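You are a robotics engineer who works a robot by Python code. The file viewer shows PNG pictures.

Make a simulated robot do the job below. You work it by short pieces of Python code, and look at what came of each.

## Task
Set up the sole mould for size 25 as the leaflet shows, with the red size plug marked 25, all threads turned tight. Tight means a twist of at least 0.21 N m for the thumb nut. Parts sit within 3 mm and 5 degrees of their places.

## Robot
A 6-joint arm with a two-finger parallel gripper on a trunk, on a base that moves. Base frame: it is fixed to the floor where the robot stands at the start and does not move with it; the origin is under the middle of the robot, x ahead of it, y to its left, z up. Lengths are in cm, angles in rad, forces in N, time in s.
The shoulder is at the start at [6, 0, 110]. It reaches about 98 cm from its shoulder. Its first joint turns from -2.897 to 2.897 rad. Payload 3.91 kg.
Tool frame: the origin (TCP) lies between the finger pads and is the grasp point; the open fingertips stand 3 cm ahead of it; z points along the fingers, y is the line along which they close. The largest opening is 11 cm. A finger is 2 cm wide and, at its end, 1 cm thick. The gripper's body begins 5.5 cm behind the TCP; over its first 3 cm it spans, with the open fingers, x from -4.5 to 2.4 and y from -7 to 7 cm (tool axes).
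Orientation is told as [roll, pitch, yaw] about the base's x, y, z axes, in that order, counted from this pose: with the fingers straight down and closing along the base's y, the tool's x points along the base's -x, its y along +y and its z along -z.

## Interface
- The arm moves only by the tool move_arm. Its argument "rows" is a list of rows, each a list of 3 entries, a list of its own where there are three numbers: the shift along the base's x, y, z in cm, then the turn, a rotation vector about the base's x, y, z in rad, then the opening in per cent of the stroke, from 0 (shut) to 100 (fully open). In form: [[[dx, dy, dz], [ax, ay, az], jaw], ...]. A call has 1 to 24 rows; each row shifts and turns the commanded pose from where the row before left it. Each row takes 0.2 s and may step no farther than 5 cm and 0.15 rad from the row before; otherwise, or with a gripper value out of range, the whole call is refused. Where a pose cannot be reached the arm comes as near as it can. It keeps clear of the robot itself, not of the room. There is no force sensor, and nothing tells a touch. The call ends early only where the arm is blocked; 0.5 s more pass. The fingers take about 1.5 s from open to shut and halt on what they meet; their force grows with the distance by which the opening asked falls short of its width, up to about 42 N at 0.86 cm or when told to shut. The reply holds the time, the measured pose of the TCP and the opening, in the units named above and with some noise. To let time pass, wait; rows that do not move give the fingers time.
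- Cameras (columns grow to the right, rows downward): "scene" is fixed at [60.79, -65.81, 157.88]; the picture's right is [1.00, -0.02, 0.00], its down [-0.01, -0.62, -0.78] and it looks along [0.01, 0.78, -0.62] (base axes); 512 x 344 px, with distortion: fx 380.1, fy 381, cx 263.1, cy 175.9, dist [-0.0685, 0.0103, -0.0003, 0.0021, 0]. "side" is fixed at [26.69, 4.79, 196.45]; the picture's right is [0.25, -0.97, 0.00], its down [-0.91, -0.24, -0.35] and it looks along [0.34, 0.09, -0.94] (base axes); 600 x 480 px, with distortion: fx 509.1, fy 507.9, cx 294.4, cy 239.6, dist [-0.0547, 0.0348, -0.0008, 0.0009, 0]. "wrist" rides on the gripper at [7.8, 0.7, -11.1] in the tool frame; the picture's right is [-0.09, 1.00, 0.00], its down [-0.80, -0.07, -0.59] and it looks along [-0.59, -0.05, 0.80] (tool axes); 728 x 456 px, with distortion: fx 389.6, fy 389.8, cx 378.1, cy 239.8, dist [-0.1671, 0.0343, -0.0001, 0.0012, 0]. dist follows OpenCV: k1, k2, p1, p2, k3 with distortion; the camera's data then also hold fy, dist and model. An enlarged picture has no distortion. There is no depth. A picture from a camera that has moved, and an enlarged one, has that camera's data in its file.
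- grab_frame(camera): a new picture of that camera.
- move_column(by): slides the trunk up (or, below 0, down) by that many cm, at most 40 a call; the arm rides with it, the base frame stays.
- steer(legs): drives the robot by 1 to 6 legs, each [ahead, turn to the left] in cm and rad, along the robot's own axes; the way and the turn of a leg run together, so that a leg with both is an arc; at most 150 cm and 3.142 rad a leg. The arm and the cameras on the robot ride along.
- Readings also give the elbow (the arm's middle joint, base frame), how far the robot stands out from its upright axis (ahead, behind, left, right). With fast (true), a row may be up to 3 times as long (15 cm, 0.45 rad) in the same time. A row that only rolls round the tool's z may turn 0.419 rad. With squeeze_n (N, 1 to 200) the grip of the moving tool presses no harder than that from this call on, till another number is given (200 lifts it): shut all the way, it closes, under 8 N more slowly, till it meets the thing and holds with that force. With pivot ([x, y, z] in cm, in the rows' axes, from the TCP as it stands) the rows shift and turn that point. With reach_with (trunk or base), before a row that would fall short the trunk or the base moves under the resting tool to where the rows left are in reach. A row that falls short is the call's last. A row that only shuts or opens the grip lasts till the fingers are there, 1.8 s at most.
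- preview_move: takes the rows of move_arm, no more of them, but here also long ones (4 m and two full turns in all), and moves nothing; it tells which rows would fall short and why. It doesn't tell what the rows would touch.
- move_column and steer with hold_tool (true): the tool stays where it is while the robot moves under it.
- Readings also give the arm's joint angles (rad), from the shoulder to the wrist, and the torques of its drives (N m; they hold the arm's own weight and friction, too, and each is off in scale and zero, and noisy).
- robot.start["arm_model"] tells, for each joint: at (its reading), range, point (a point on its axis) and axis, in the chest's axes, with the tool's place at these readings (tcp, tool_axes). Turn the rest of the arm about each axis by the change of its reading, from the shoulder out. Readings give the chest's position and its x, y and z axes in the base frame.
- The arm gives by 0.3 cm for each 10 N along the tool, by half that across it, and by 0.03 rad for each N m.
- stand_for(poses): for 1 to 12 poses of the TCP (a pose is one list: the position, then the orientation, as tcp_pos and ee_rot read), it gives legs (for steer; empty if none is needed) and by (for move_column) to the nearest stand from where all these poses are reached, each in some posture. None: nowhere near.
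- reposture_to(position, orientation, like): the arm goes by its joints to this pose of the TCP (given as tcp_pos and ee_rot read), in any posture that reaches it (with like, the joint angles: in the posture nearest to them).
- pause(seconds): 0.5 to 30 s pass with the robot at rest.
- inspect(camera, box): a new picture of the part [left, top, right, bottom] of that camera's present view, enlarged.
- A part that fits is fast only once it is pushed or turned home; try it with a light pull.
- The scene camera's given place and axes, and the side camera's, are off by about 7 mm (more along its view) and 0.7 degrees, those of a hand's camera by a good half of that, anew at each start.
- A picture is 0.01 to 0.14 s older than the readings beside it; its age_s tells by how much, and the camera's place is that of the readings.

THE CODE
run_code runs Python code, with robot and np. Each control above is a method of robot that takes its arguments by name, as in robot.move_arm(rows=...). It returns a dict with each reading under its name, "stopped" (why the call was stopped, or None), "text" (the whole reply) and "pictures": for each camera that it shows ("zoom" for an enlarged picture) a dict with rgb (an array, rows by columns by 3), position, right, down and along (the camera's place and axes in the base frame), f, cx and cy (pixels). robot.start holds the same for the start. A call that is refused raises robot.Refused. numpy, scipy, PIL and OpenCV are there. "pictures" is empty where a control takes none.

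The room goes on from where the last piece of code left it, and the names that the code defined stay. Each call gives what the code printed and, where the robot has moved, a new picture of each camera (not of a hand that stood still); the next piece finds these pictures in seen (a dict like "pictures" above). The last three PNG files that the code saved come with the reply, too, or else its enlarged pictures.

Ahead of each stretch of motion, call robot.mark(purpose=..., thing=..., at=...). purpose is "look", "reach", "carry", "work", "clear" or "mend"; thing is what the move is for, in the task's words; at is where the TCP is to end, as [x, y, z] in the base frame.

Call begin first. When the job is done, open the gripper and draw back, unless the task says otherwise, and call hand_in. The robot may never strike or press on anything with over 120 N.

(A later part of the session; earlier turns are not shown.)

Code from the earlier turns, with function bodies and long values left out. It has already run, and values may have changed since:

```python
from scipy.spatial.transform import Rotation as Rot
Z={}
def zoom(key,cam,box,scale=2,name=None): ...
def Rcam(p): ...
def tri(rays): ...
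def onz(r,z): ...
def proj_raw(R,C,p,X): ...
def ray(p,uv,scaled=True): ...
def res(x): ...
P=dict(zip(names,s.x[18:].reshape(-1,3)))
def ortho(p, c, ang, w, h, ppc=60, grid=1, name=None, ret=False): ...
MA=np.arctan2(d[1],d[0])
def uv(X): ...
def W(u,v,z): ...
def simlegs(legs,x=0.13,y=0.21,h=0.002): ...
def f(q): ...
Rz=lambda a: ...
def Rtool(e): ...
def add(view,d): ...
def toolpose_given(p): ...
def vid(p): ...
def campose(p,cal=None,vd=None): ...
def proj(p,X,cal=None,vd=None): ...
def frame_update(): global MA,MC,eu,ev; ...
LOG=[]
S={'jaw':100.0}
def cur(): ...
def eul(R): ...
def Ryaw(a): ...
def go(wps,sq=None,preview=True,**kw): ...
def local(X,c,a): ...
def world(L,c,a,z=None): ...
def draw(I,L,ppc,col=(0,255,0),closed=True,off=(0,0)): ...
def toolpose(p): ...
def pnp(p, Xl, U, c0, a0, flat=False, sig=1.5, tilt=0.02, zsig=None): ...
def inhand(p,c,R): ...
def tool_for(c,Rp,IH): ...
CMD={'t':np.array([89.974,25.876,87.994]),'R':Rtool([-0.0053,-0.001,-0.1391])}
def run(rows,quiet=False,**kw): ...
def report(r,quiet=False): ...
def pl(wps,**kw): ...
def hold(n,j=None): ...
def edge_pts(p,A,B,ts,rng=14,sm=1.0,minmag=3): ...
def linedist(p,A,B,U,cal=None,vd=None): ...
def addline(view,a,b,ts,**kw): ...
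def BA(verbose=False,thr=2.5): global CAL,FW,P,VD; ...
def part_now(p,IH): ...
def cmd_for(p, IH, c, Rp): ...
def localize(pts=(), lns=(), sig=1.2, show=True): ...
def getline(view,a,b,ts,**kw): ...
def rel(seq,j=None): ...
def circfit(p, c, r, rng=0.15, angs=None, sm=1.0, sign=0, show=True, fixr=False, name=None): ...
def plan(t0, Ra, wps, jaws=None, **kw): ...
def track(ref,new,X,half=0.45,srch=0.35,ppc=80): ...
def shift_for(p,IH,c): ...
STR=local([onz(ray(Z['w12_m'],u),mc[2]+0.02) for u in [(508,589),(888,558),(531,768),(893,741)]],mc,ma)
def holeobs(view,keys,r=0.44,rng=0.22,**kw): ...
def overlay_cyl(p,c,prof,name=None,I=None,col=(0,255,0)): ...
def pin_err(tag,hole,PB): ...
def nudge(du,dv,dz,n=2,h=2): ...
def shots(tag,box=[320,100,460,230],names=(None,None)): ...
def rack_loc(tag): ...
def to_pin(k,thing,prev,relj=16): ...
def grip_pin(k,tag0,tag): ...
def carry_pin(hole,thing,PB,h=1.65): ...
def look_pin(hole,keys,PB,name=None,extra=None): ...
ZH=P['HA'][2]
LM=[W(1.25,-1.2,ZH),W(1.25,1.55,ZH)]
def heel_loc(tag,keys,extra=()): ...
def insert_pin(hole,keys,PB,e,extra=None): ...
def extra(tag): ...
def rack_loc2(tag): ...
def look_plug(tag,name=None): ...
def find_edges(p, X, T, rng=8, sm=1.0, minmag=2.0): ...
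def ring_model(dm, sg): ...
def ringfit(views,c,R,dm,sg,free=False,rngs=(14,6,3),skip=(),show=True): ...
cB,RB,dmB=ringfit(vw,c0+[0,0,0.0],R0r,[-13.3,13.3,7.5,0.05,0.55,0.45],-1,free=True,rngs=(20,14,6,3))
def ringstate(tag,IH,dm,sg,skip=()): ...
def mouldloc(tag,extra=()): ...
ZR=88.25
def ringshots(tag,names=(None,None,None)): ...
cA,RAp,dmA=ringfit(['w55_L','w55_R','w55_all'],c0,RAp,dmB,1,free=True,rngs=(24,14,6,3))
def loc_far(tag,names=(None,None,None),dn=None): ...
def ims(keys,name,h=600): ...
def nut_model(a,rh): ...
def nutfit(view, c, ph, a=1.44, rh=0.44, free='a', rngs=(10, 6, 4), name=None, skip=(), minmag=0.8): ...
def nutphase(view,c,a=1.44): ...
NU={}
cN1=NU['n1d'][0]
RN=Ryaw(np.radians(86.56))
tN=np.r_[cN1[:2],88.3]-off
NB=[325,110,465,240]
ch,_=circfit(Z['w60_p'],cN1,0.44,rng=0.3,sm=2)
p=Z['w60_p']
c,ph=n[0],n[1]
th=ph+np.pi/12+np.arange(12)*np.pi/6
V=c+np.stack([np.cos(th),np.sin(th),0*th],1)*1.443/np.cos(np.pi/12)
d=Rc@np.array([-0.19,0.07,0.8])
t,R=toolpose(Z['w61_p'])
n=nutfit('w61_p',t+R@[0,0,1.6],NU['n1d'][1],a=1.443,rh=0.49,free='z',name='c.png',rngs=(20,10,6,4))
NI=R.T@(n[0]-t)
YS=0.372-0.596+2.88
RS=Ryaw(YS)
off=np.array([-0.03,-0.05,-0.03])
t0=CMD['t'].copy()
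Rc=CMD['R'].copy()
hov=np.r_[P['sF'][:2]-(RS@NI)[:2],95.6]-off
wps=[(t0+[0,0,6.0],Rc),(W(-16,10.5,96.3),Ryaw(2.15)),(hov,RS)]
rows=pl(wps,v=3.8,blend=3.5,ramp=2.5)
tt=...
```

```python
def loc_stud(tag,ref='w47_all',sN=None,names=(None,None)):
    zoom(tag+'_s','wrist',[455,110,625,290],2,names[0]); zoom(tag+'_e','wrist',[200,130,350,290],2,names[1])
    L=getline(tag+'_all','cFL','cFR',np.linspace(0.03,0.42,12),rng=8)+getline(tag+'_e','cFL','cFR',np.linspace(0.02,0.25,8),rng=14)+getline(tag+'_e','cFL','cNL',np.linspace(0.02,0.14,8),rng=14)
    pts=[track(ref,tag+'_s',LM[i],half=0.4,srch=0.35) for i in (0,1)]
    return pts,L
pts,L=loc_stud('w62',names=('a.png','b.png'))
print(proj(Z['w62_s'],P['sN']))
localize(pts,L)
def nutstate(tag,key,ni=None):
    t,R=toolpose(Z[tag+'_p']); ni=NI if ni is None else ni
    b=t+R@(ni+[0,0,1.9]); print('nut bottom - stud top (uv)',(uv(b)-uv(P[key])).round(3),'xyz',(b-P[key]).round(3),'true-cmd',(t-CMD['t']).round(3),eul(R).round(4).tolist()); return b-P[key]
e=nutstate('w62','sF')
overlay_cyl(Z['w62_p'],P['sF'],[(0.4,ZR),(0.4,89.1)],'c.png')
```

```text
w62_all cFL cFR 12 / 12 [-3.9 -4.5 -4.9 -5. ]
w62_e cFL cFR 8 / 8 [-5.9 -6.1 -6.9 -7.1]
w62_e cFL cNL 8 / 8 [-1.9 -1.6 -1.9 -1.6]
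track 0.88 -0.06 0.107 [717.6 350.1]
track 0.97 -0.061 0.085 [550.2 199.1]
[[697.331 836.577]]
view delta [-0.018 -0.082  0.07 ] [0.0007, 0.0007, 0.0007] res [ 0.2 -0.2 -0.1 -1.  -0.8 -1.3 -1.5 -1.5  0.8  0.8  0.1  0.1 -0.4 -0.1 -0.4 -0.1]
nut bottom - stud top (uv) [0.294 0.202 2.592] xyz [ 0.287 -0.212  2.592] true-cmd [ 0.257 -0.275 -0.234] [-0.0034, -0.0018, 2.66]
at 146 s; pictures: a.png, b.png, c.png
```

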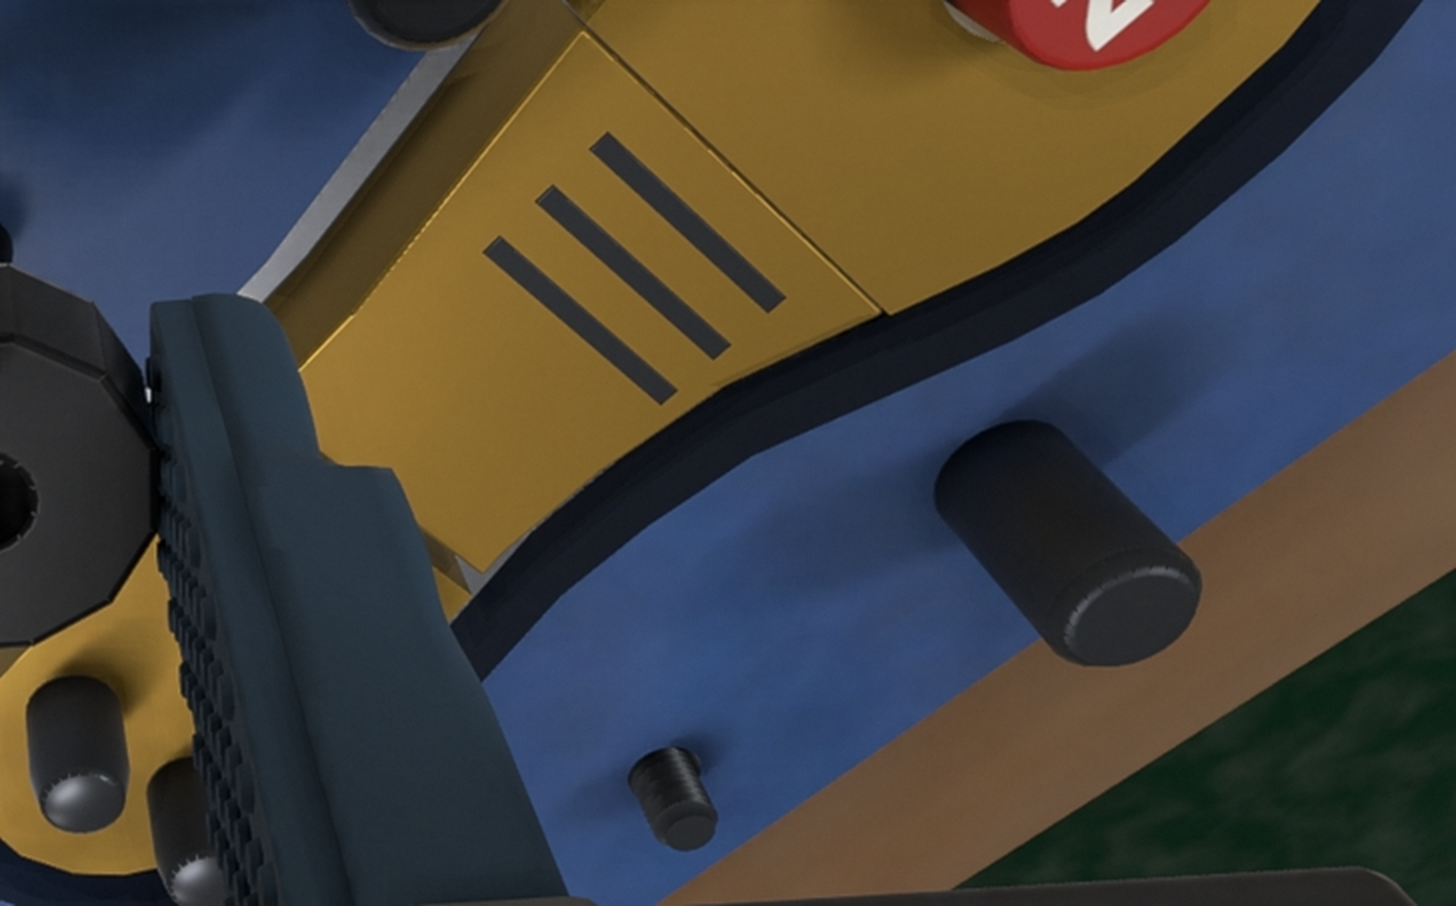

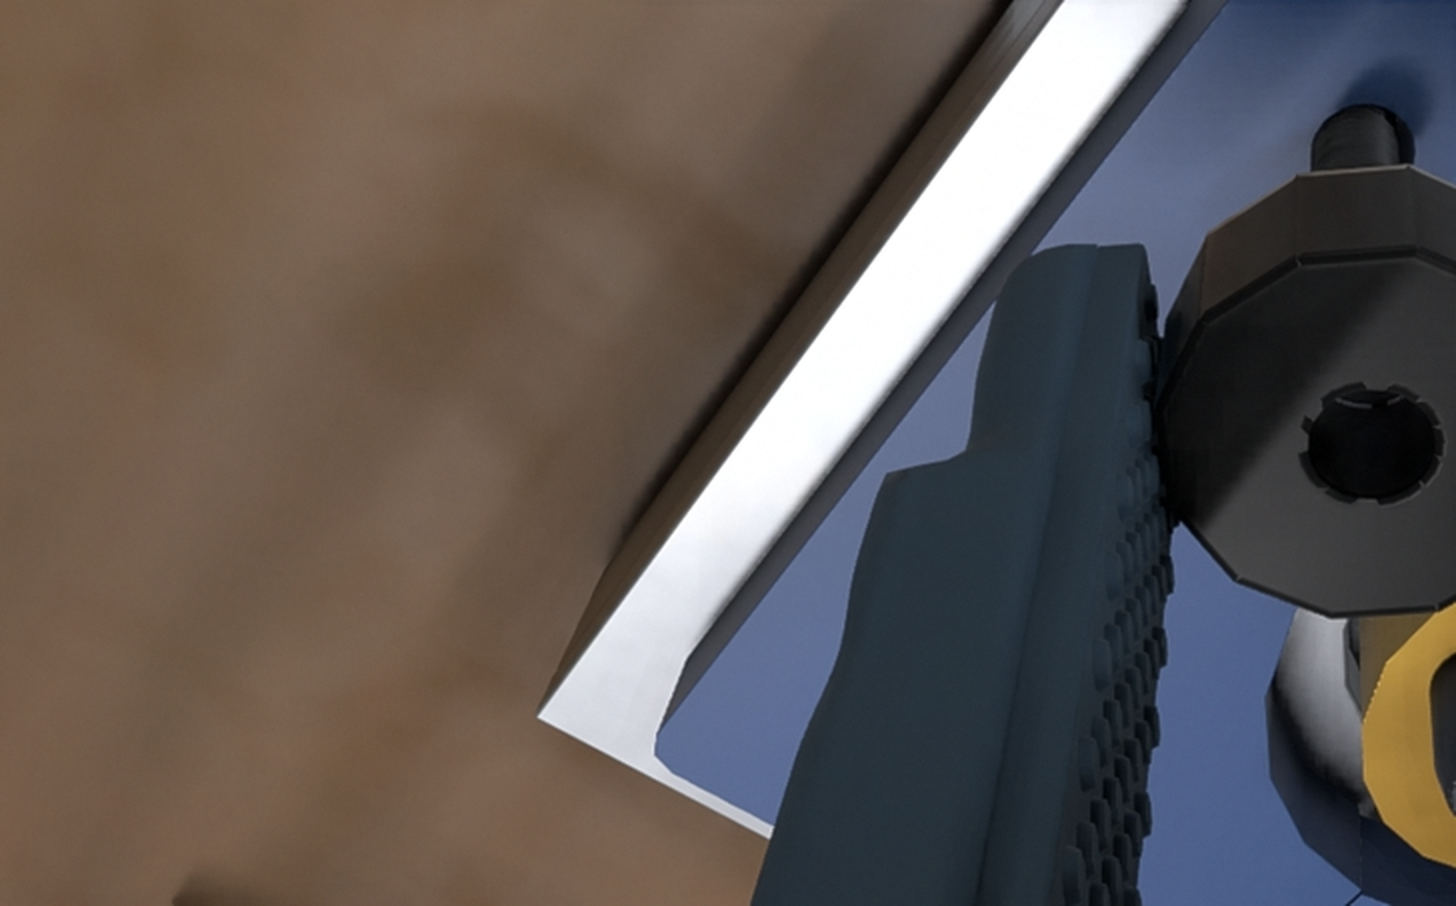

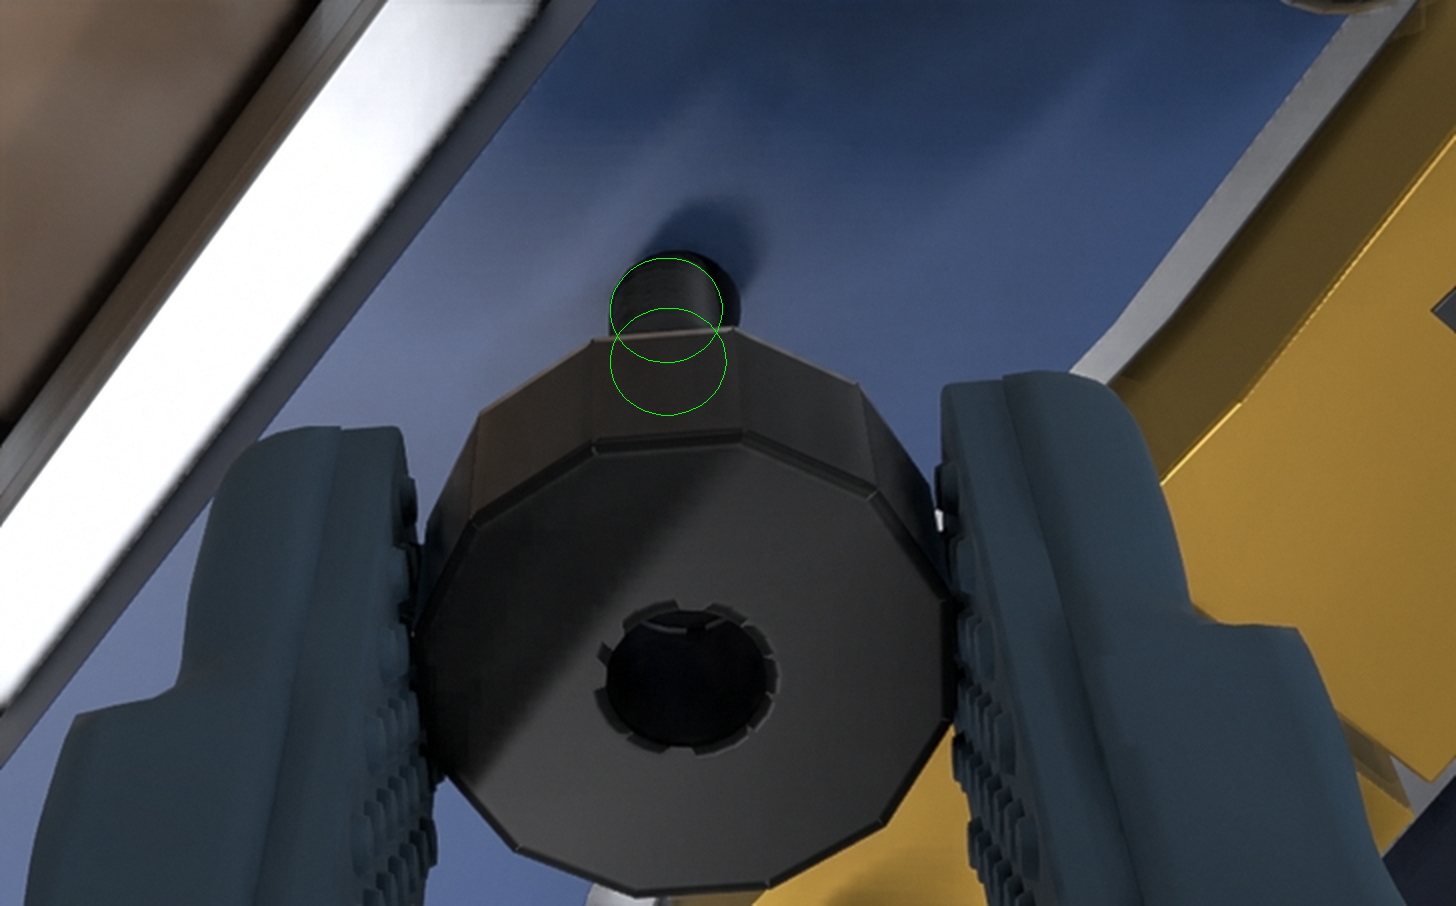

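```python
t0=CMD['t'].copy();Rc=CMD['R'].copy()
d=np.r_[-0.35*e[:2],0]
seq=[(t0+d*f+[0,0,-z],Rc) for f,z in ((0.5,0.5),(0.9,1.25),(1,1.85),(1,2.2),(1,2.3))]
run(rel(seq)+hold(1))
shots('w63',NB,(None,'c.png'))
zoom('sc63','scene',[265,185,315,230],2,'b.png')
pts,L=loc_stud('w63',ref='w62_s',names=('a.png',None))
localize(pts,L)
e=nutstate('w63','sF')
```

```text
t 147.7 tcp [67.38, 7.83, 93.41] [-0.002, -0.004, 2.656] | cam [67.47   7.824 93.392] [-0.0029, -0.0012, 2.6565] open 2.94 stopped None
   meas-cmd [ 0.094 -0.142  0.062] [0.0032, -0.0003, 0.0004] q [0.593, 0.581, 0.0, 1.925, 0.005, 0.639, -2.885] tau [-0.64, -17.58, 0.02, -5.6, -0.11, -0.09, -0.09]
w63_all cFL cFR 12 / 12 [0.1 0.5 0.6 1. ]
w63_e cFL cFR 8 / 8 [2.5 3.  3.4 3.6]
w63_e cFL cNL 5 / 5 [-1.1 -1.  -1.  -1. ]
track 0.99 0.004 -0.067 [807.3 414.7]
track 0.99 0.01 -0.066 [626.4 250.6]
view delta [ 0.023  0.011 -0.029] [0.0015, -0.0003, 0.001] res [ 0.1 -0.4 -0.6 -0.6 -1.  -0.9 -1.1 -1.2  0.3  0.5  0.4  0.1 -0.1 -0.1 -0.2 -0.2]
nut bottom - stud top (uv) [-0.002  0.051  0.563] xyz [0.047 0.019 0.563] true-cmd [ 0.116 -0.121  0.037] [-0.0044, -0.0016, 2.6574]
at 148 s; pictures: scene, wrist, side, c.png, b.png, a.png
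```

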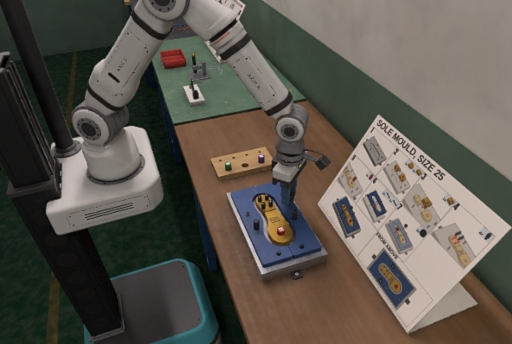

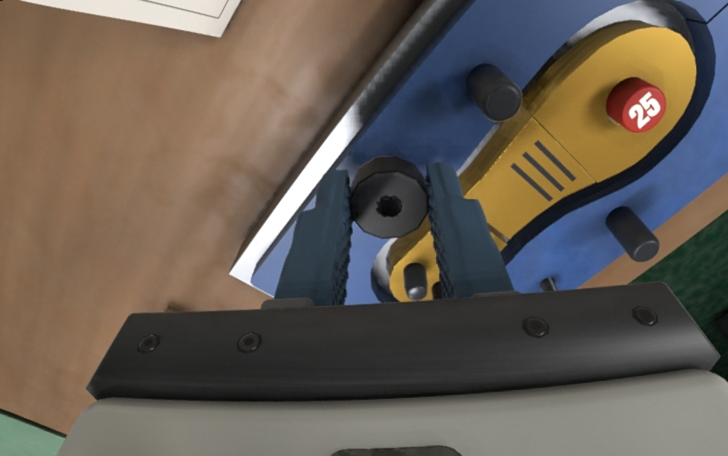

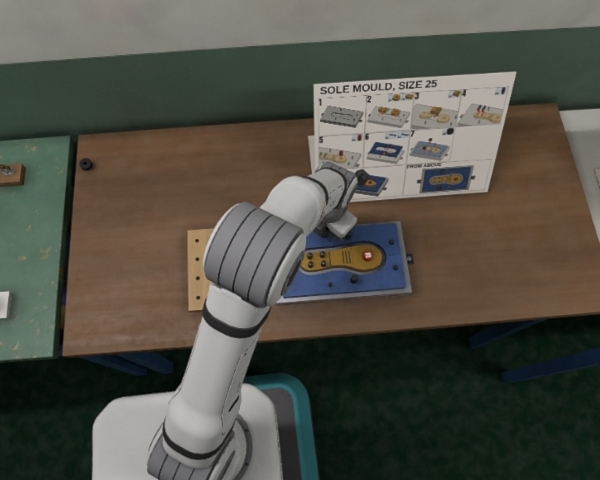

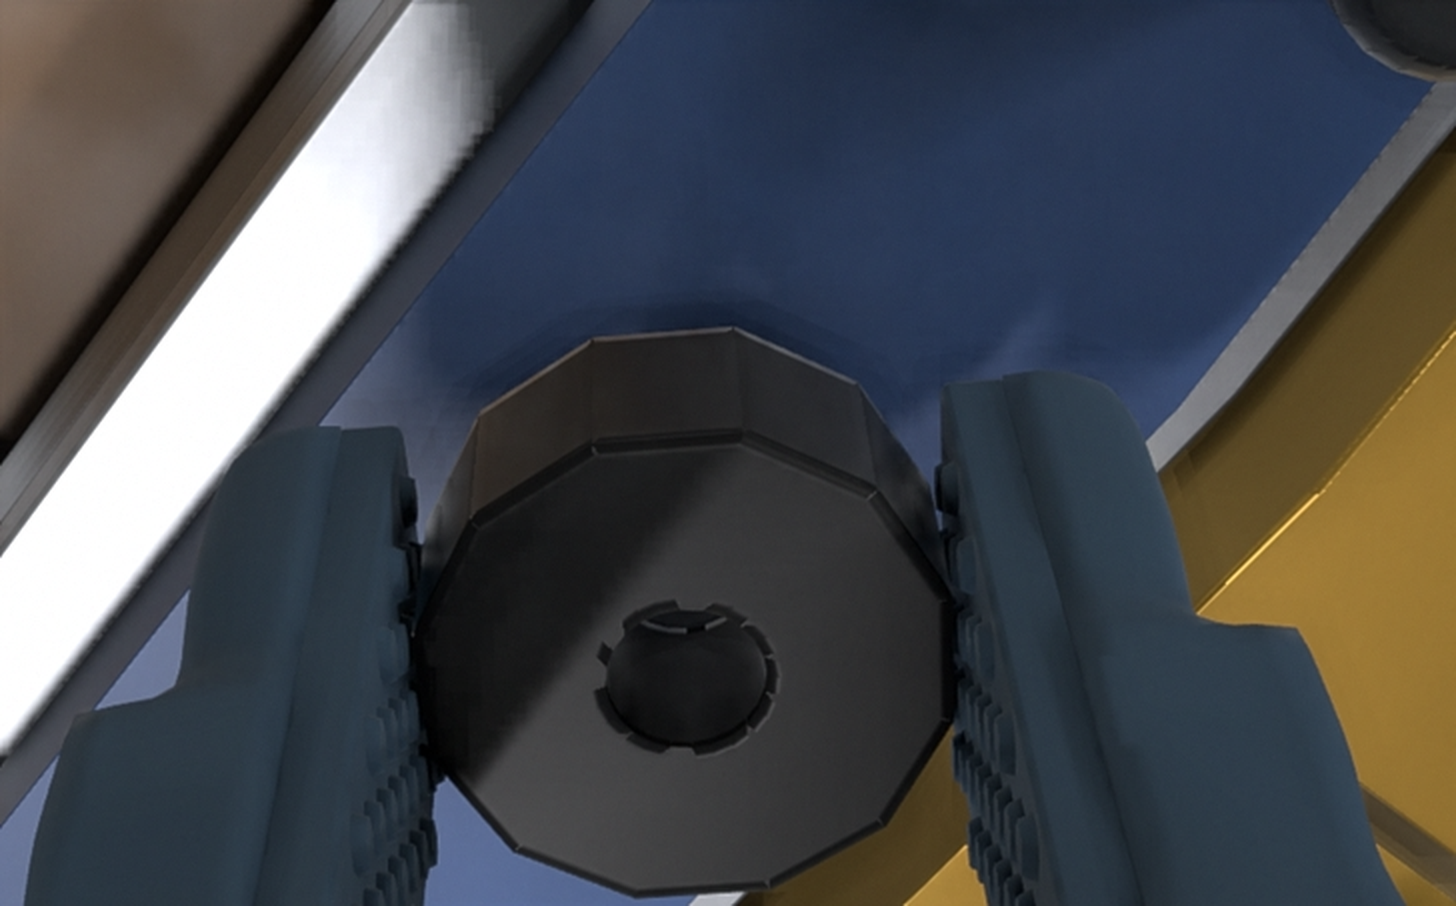

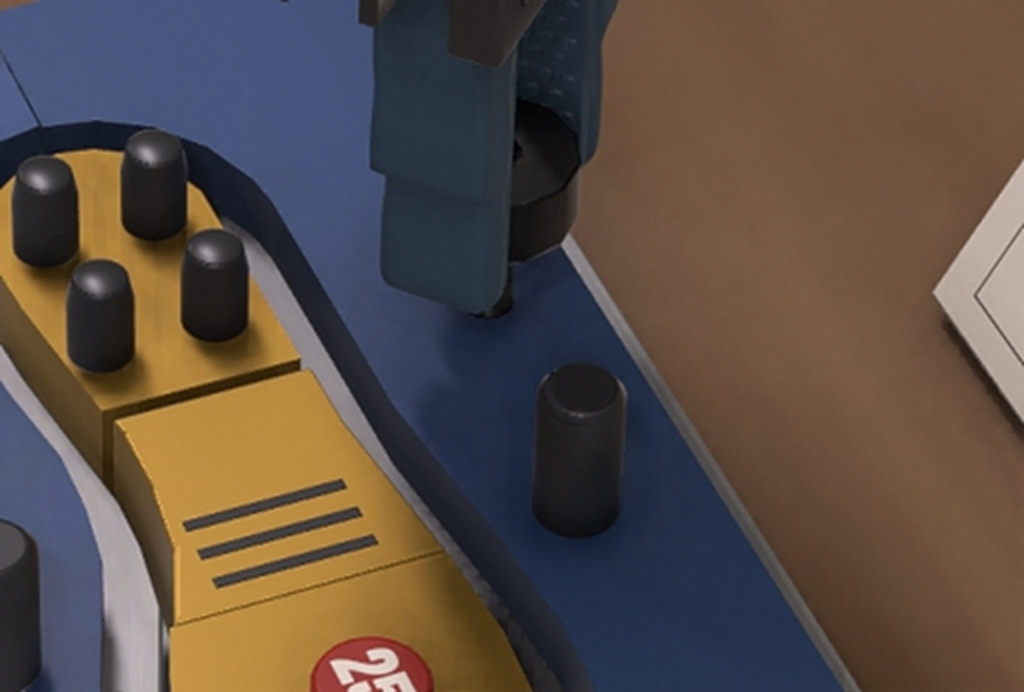

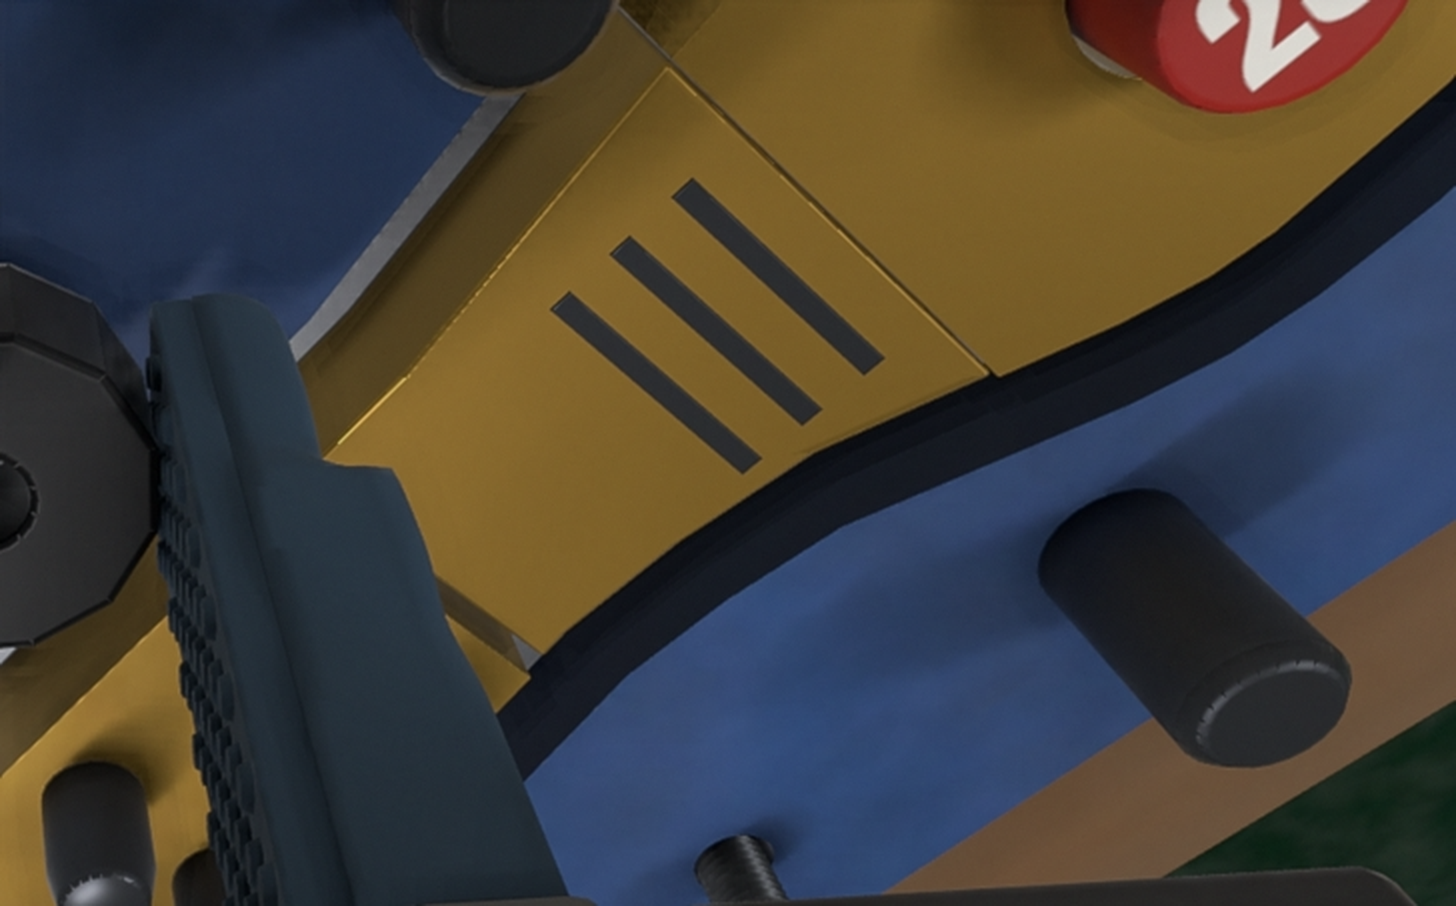

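```python
t0=CMD['t'].copy();Rc=CMD['R'].copy()
d=np.r_[-0.3*e[:2],0]
seq=[(t0+d+[0,0,-z],Rc) for z in (0.3,0.55,0.75,0.92,1.05)]
run(rel(seq)+hold(1))
def nutin(tag,ph=None,name=None):
    t,R=toolpose(Z[tag+'_p']); ph=eul(R)[2] if ph is None else ph
    n=nutfit(tag+'_p',t+R@NI,ph,a=1.443,rh=0.495,free='z',rngs=(12,8,6,4),name=name)
    ni=R.T@(n[0]-t); print('nut in tool',ni.round(3),'rel yaw deg',round((np.degrees(n[1]-eul(R)[2])+15)%30-15,2)); return ni
shots('w64',NB,(None,'c.png'))
zoom('sc64','scene',[265,185,315,230],2,'b.png')
pts,L=loc_stud('w64',ref='w62_s')
localize(pts,L)
ni=nutin('w64'); e=nutstate('w64','sF',ni)
```

```text
t 149.0 tcp [67.38, 7.91, 92.37] [-0.004, -0.002, 2.656] | cam [67.457  7.754 92.195] [-0.0032, 0.0023, 2.6587] open 2.94 stopped None
   meas-cmd [ 0.094 -0.207 -0.085] [0.0018, -0.0035, 0.0027] q [0.595, 0.599, 0.0, 1.929, 0.009, 0.614, -2.889] tau [1.41, -16.02, 0.1, -3.94, -0.49, 0.47, -0.09]
w64_all cFL cFR 12 / 12 [ 0.4  0.  -0.   0. ]
w64_e cFL cFR 8 / 8 [3. 3. 3. 3.]
track 0.99 0.076 0.069 [846.9 470.9]
track 0.99 0.076 0.037 [659.  301.6]
view delta [0.008 0.051 0.089] [0.0001, 0.0006, -0.0014] res [ 0.8  0.5 -0.5  0.  -0.8 -1.1 -1.  -0.7  0.2  0.4  0.7  0.9]
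nut [67.541  7.795 90.714] uv [-2.949  5.838] flat 1.93 a 1.443 rh 0.486 n 68 med res 0.5
nut in tool [ 0.075 -0.012  1.574] rel yaw deg -0.32
nut bottom - stud top (uv) [ 0.059  0.055 -0.502] xyz [ 0.071 -0.037 -0.502] true-cmd [ 0.102 -0.145  0.008] [-0.003, 0.0017, 2.6573]
at 149 s; pictures: scene, wrist, side, c.png, b.png
```

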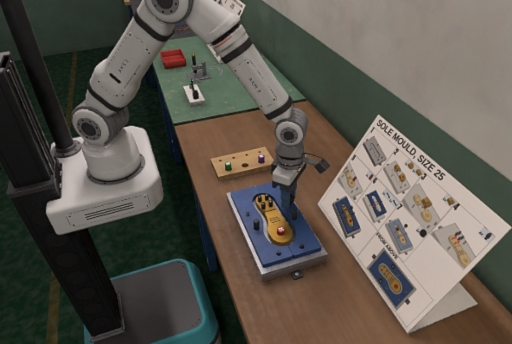

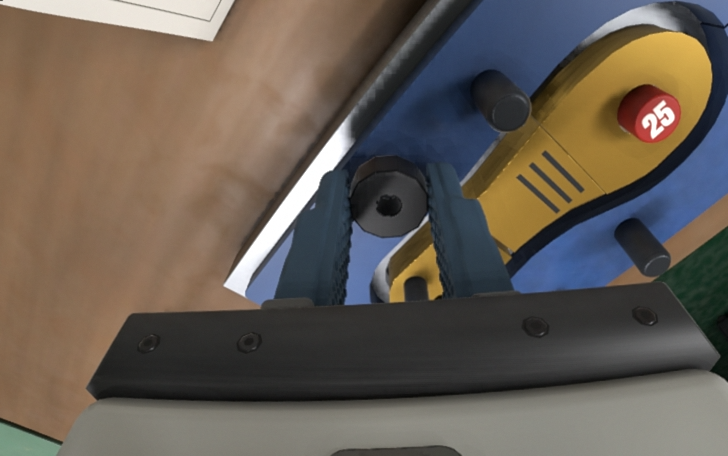

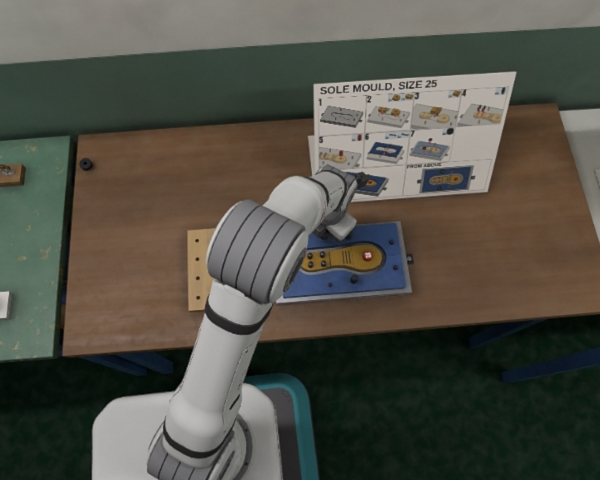

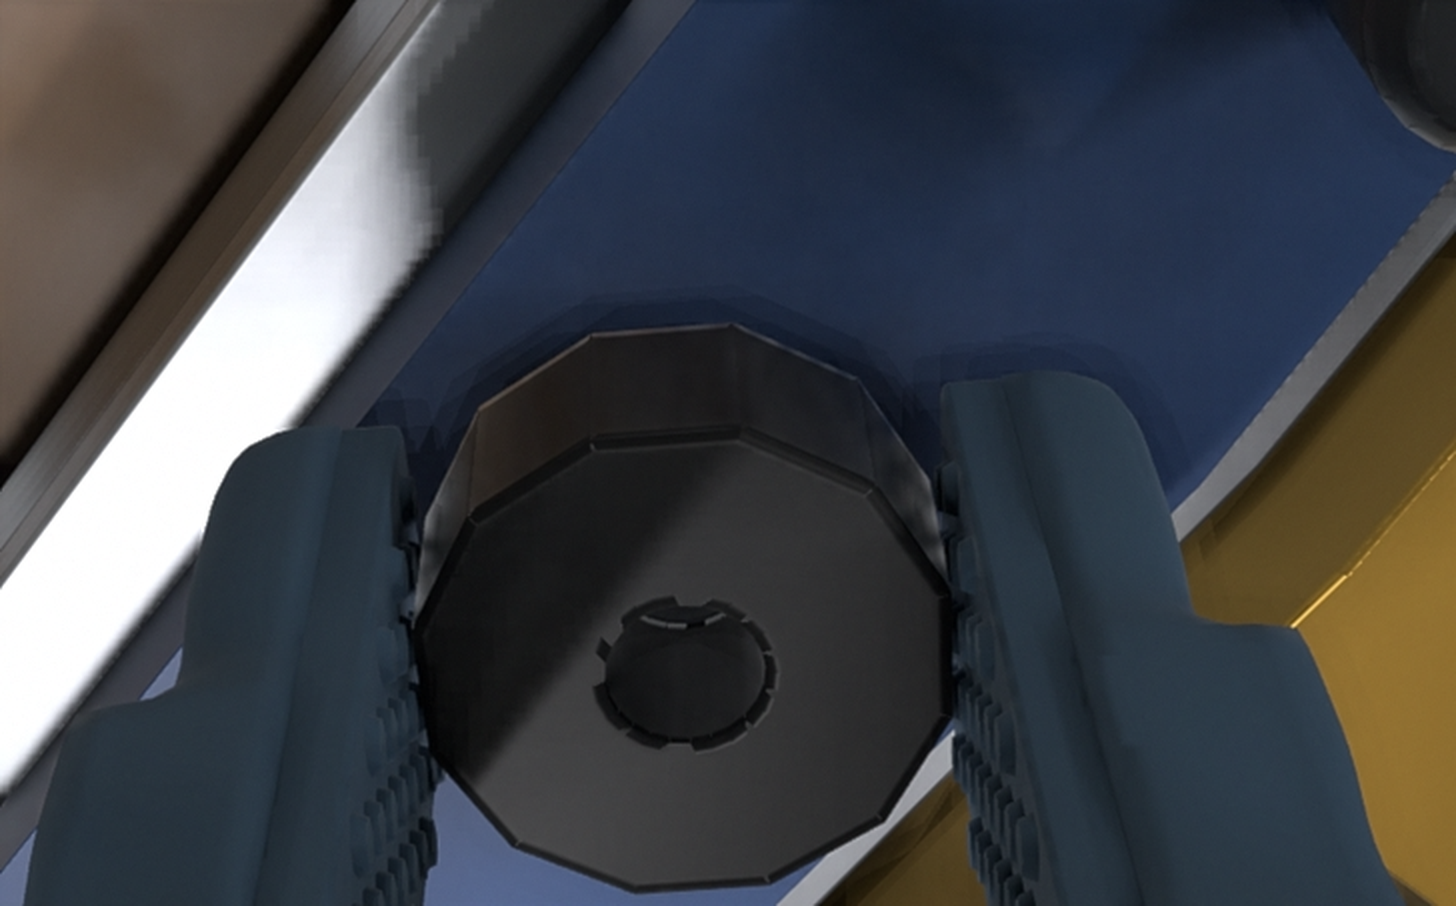

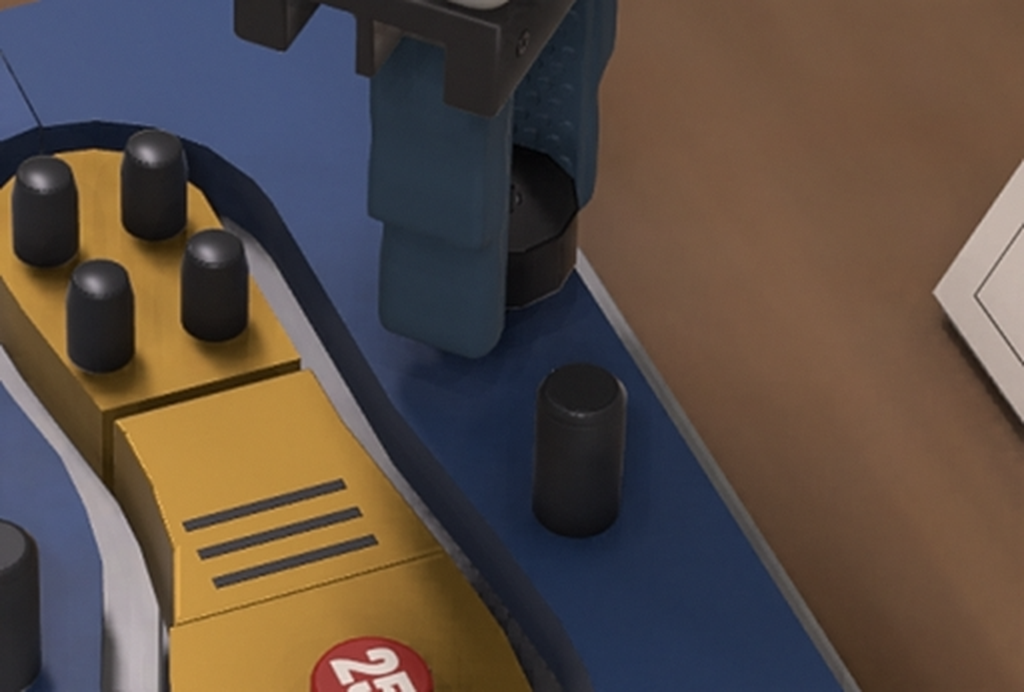

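```python
AM=robot.start['arm_model']
rd=S['last']; print([k for k in rd if k not in('pictures','text')]); print({k:rd[k] for k in rd if 'chest' in k})
def fk(q):
    pts=np.array(AM['point'],float);ax=np.array(AM['axis'],float);tc=np.array(AM['tcp'],float);Rt=np.array(AM['tool_axes'],float).T
    for i in range(7):
        if i==2: continue
        Ri=Rot.from_rotvec(ax[i]/np.linalg.norm(ax[i])*(q[i]-AM['at'][i])).as_matrix()
        pts[i+1:]=pts[i]+(pts[i+1:]-pts[i])@Ri.T; ax[i+1:]=ax[i+1:]@Ri.T; tc=pts[i]+Ri@(tc-pts[i]); Rt=Ri@Rt
    return pts,ax,tc,Rt
def force(l,ref,dz=3.0):
    q=l[5]; pts,ax,tc,Rt=fk(q); X=tc+Rt@[0,0,dz]; idx=[0,1,3,4,5]
    J=np.array([np.cross(ax[i],(X-pts[i])/100) for i in idx]); w=1/np.array([0.6,1.0,0.6,0.15,0.15]); dt=(l[6]-ref[6])[idx]
    F=np.linalg.lstsq(J*w[:,None],-dt*w,rcond=None)[0]
    return Rz(0.373)@F,(J@F+dt).round(2)
REF=LOG[-2]
print(force(LOG[-1],REF))
print([robot.grab_frame(camera='wrist').get('joint torques') for _ in range(5)])
```

```text
['stopped', 'time', 'tcp_pos', 'ee_rot', 'opening', 'joint angles', 'joint torques', 'elbow', "joints allow a turn about the tool's z of", 'trunk travel left (down, up)', 'robot x, y, heading', 'stands out', 'chest position', 'chest axes']
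{'chest position': [13.0, 16.67, 109.99], 'chest axes': [[0.9317, 0.3633, -0.0003], [-0.3633, 0.9317, -0.0003], [0.0002, 0.0003, 1.0]]}
(array([3.07 , 2.78 , 1.981]), array([ 0.36,  0.08, -0.05,  0.08,  0.01]))
[None, None, None, None, None]
at 149 s; pictures: none, as the robot has not moved
```

```python
def screw(ang,dz,ni=(0,0),dxy=(0,0),step=0.41,jaw=None,ease=True,pre=0.0):
    # turn about the nut's axis by ang (rad, negative = clockwise from above), sinking by dz
    t0=CMD['t'].copy();Rc=CMD['R'].copy(); ni=np.r_[ni[:2],0]; A=t0+Rc@ni
    n=1
    while True:
        k=np.arange(n)+0.5; sp=np.minimum(1,np.minimum(k,n-k)/1.0) if ease else np.ones(n)
        if sp.sum()*step>=abs(ang)-1e-9: break
        n+=1
    f=np.cumsum(sp)/sp.sum(); seq=[]
    for i,s in enumerate(f):
        g=min(1,(i+1)/2); Rn=Rz(ang*s)@Rc
        seq.append((A+np.r_[dxy,0]*g-Rn@ni-[0,0,dz*s+pre*g],Rn))
    return rel(seq,jaw)
print(rd["joints allow a turn about the tool's z of"])
robot.mark(purpose='work',thing='first thumb nut',at=np.r_[P['sF'][:2],91.75].round(2).tolist())
rows=screw(-2.62,0.06,(0.05,-0.01),(0.045,0.04),pre=0.1)
print(rows)
run(rows)
print(force(LOG[-1],REF))
zoom('w65_full','wrist',[0,0,728,456],2,'a.png');shots('w65',NB,(None,'c.png'))
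zoom('sc65','scene',[265,185,315,230],2,'b.png')
ni=nutin('w65'); e=nutstate('w65','sF',ni)
```

```text
[5.76, 0.0]
[[[0.026, 0.0288, -0.0543], [-0.0, -0.0, -0.18714], 0], [[0.0342, 0.035, -0.0586], [-0.0, -0.0, -0.37429], 0], [[0.0163, 0.0097, -0.0086], [-0.0, 0.0, -0.37429], 0], [[0.0187, 0.003, -0.0086], [-0.0, 0.0, -0.37429], 0], [[0.0185, -0.004, -0.0086], [-0.0, 0.0, -0.37429], 0], [[0.0158, -0.0105, -0.0086], [-0.0, 0.0, -0.37429], 0], [[0.0108, -0.0156, -0.0086], [0.0, 0.0, -0.37429], 0], [[0.0031, -0.009, -0.0043], [0.0, 0.0, -0.18714], 0]]
t 151.0 tcp [67.52, 7.98, 92.21] [-0.005, -0.002, 0.043] | cam [67.444  7.98  92.209] [-0.0033, -0.0009, 0.0429] open 2.94 stopped None
   meas-cmd [-0.062 -0.019  0.09 ] [-0.0032, -0.001, 0.0069] q [0.59, 0.602, 0.0, 1.927, -0.007, 0.611, -0.257] tau [-2.05, -15.45, 0.42, -3.86, 0.28, -0.06, -0.11]
(array([-0.319, -2.842,  5.061]), array([ 0.02, -0.47,  0.35,  0.  , -0.04]))
nut [67.359  7.959 90.64 ] uv [-3.164  5.72 ] flat 2.42 a 1.443 rh 0.428 n 64 med res 0.47
nut in tool [ 0.087 -0.012  1.57 ] rel yaw deg -0.05
nut bottom - stud top (uv) [-0.148 -0.069 -0.577] xyz [-0.114  0.117 -0.577] true-cmd [-0.062 -0.019  0.09 ] [-0.0033, -0.0009, 0.0429]
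at 151 s; pictures: scene, wrist, side, a.png, c.png, b.png
```

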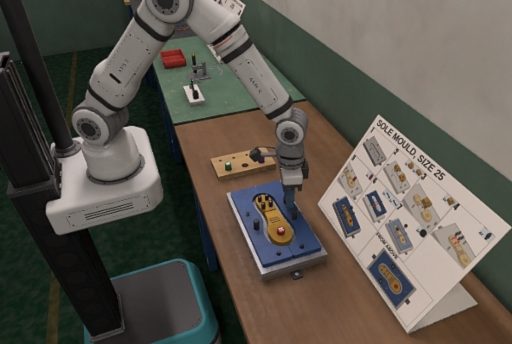

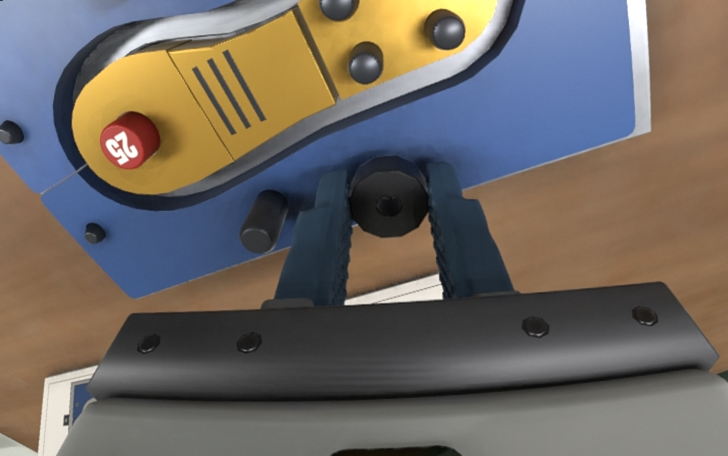

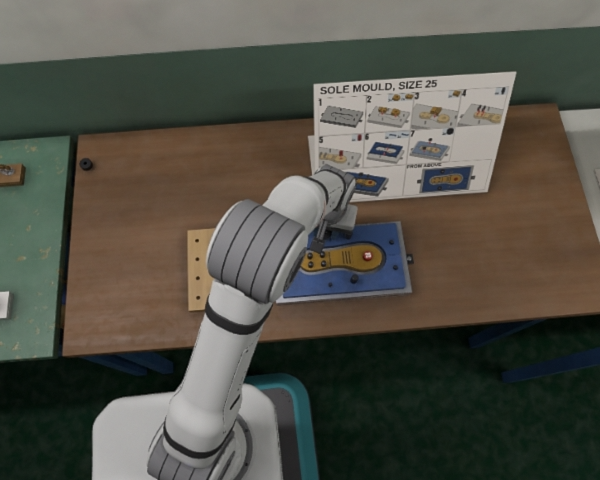

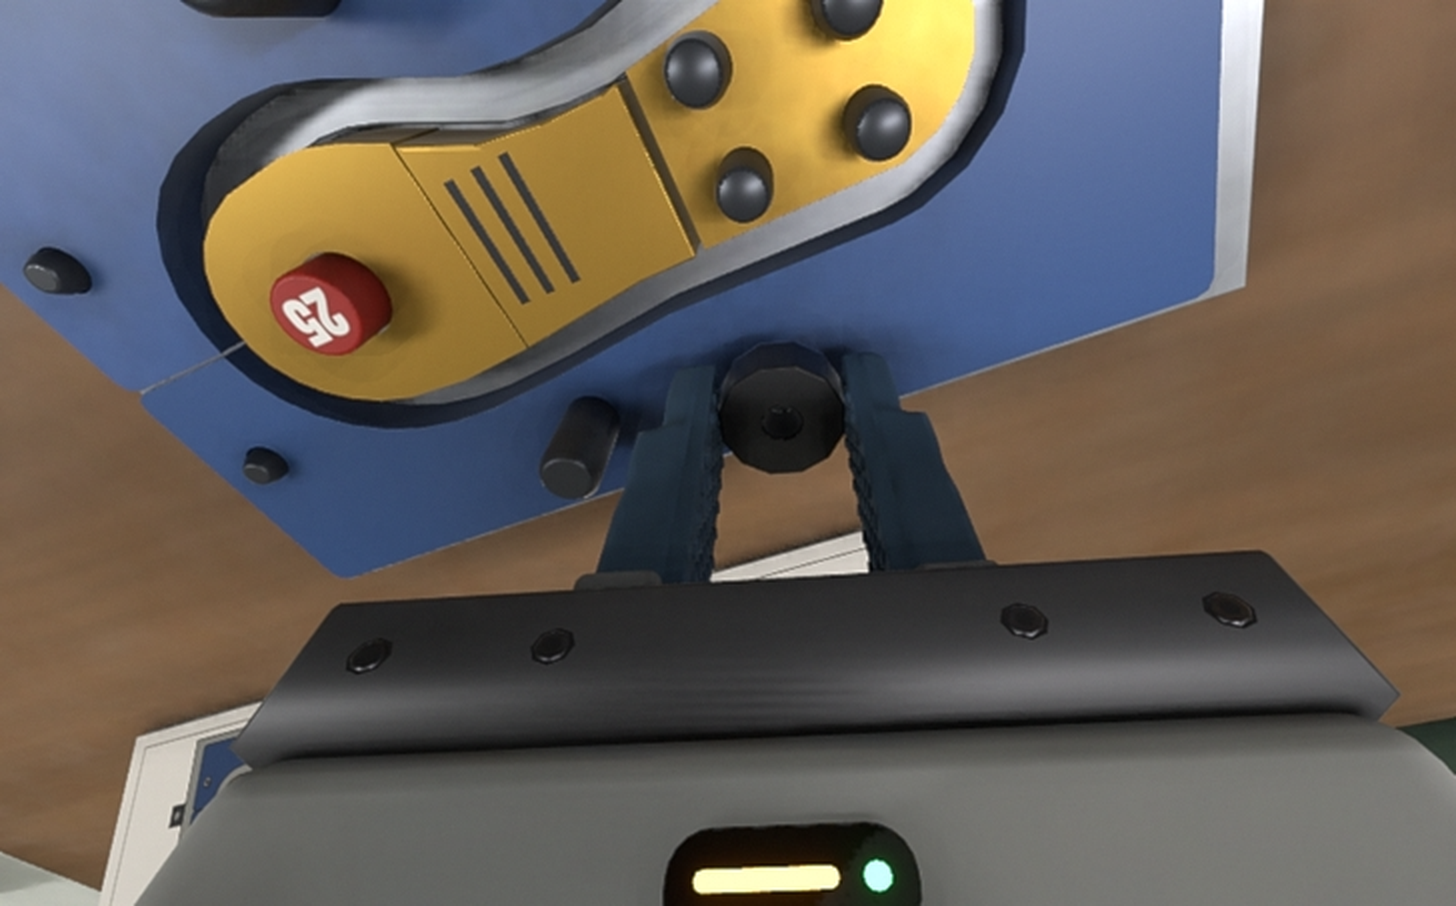

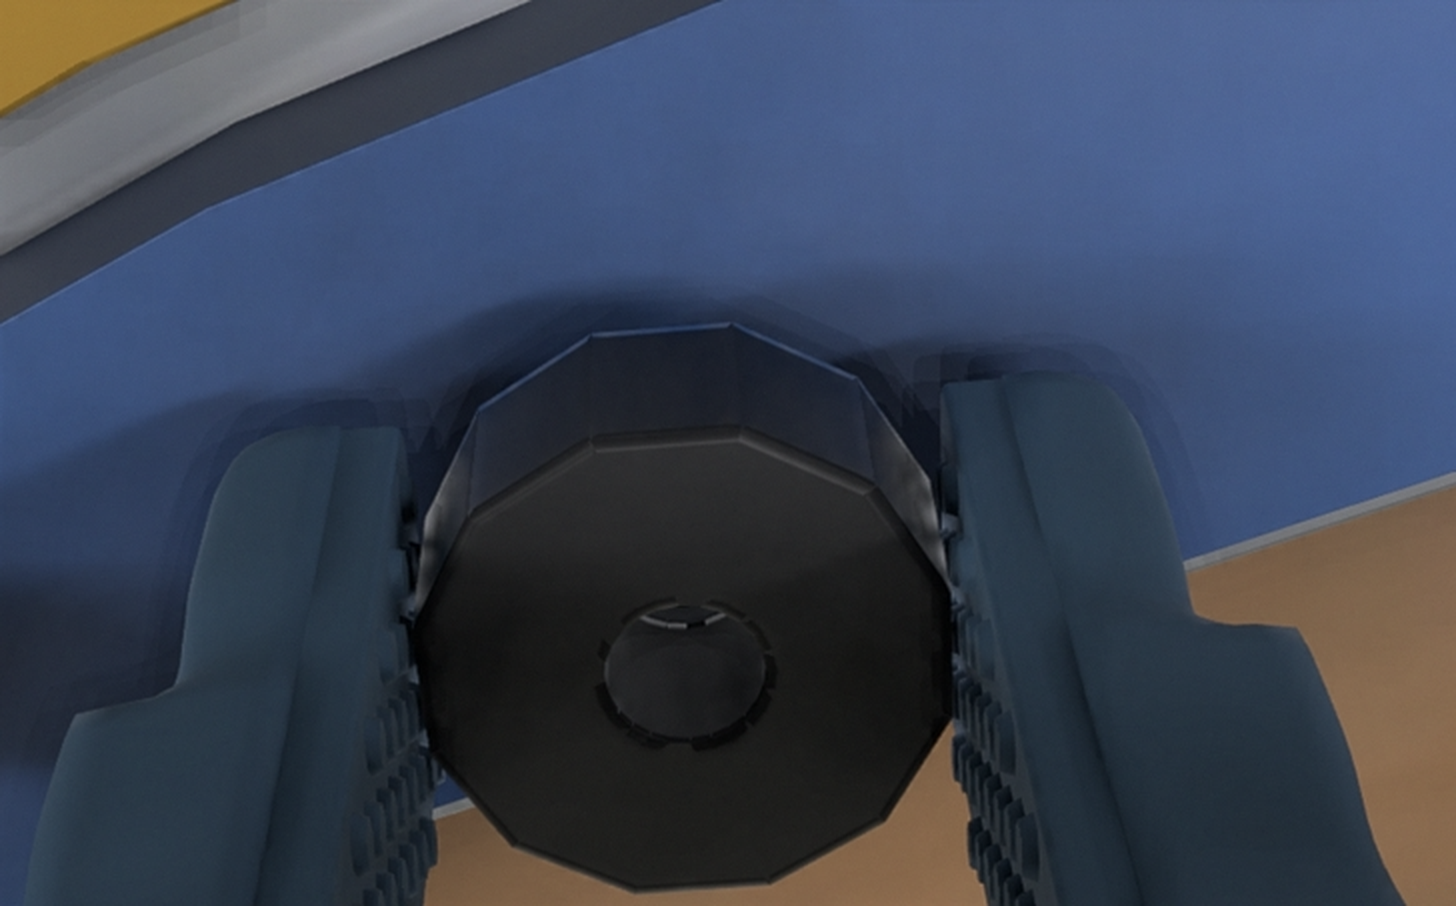

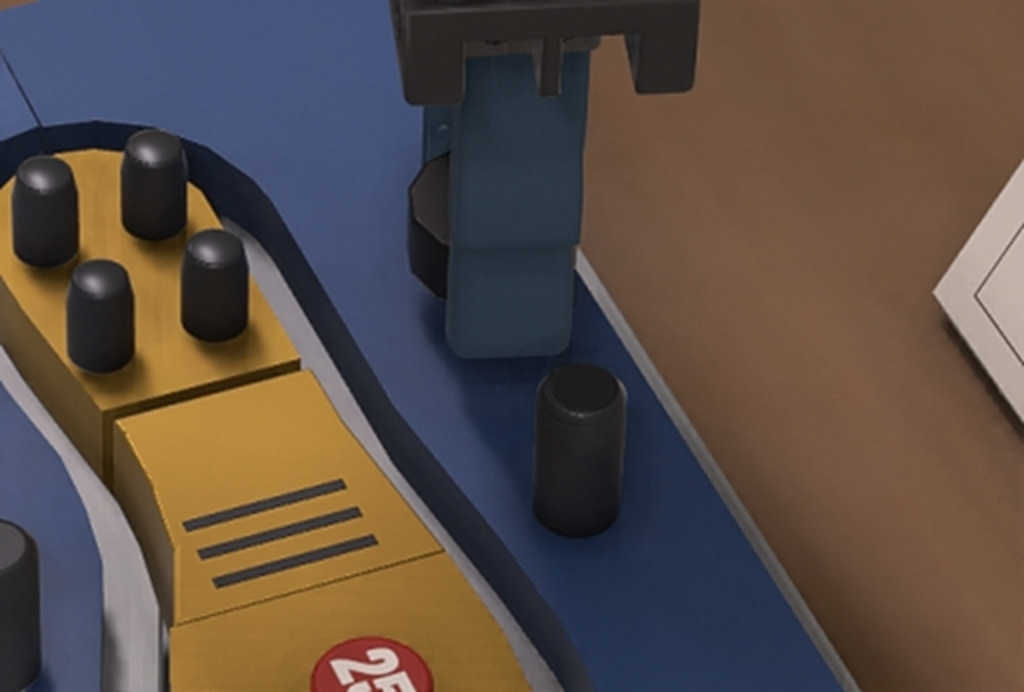

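```python
def mould_model():
    X=[];T=[];G=[]
    def seg(a,b,n,g):
        a=np.array(a,float);b=np.array(b,float)
        for s in np.linspace(0,1,n): X.append(a+(b-a)*s);T.append((b-a)/np.linalg.norm(b-a));G.append(g)
    for nm,(c,R),dm,sg in (('B',RINGS['B'],dmB,-1),('A',RINGS['A'],dmA,1)):
        x,t,g=ring_model(dm,sg); k=np.isin(g,['o','l','r'])
        X.extend(c+x[k]@R.T);T.extend(t[k]@R.T);G.extend([nm]*k.sum())
    for a,b in (('cFL','cFR'),('cNL','cNR')): seg(P[a]+(P[b]-P[a])*0.02,P[b]+(P[a]-P[b])*0.02,30,'P')
    for a,b in (('cFL','cNL'),('cFR','cNR')): seg(P[a]+(P[b]-P[a])*0.03,P[b]+(P[a]-P[b])*0.03,16,'P')
    for u0,u1,v0,v1 in STR:
        seg(W(u0,v0+.2,ZH),W(u0,v1-.2,ZH),6,'S');seg(W(u1,v0+.2,ZH),W(u1,v1-.2,ZH),6,'S')
        seg(W(u0+.07,v0,ZH),W(u1-.07,v0,ZH),2,'S');seg(W(u0+.07,v1,ZH),W(u1-.07,v1,ZH),2,'S')
    return np.array(X),np.array(T),np.array(G)
I=ortho(Z['w62_s'],W(1.24,0.2,ZH),MA,4,4,200,name='a.png')
z64=Z['sc64'];
rows=screw(-3.14,0.06,(0.05,0.01),(0.0,-0.03))
run(rows)
print(force(LOG[-1],REF))
zoom('w66_full','wrist',[0,0,728,456],2,'b.png');shots('w66',NB)
zoom('sc66','scene',[265,185,315,230],2,'c.png')
ni=nutin('w66'); e=nutstate('w66','sF',ni)
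pts,L=loc_stud('w66',ref='w62_s'); print(len(L))
```

```text
t 153.2 tcp [67.39, 7.89, 92.19] [-0.004, -0.001, -3.098] | cam [67.436  7.768 92.232] [-0.0028, -0.0, -3.0977] open 2.94 stopped None
   meas-cmd [ 0.031 -0.216  0.172] [0.0027, 0.0001, 0.0063] q [0.593, 0.602, 0.0, 1.927, 0.003, 0.614, 2.873] tau [-1.5, -15.66, 0.12, -3.5, 0.34, 0.45, -0.08]
(array([ 1.729, -3.037,  3.168]), array([ 0.44, -0.16,  0.12,  0.1 , -0.01]))
nut [67.514  7.783 90.658] uv [-2.947  5.809] flat 2.66 a 1.443 rh 0.426 n 70 med res 0.37
nut in tool [ 0.079 -0.007  1.574] rel yaw deg 0.15
nut bottom - stud top (uv) [ 0.058  0.021 -0.558] xyz [ 0.038 -0.048 -0.558] true-cmd [ 0.031 -0.216  0.172] [-0.0028, -0.0, -3.0977]
w66_all cFL cFR 12 / 12 [3.4 3.4 3.5 3.1]
w66_e cFL cFR 8 / 8 [ 9.9  9.9  9.9 10. ]
w66_e cFL cNL 6 / 6 [-4.1 -4.  -3.9 -3.6]
track 0.99 0.042 -0.089 [583.9 799.9]
track 0.97 0.044 -0.088 [537.7 600.5]
3
at 153 s; pictures: scene, wrist, side, a.png, b.png, c.png
```

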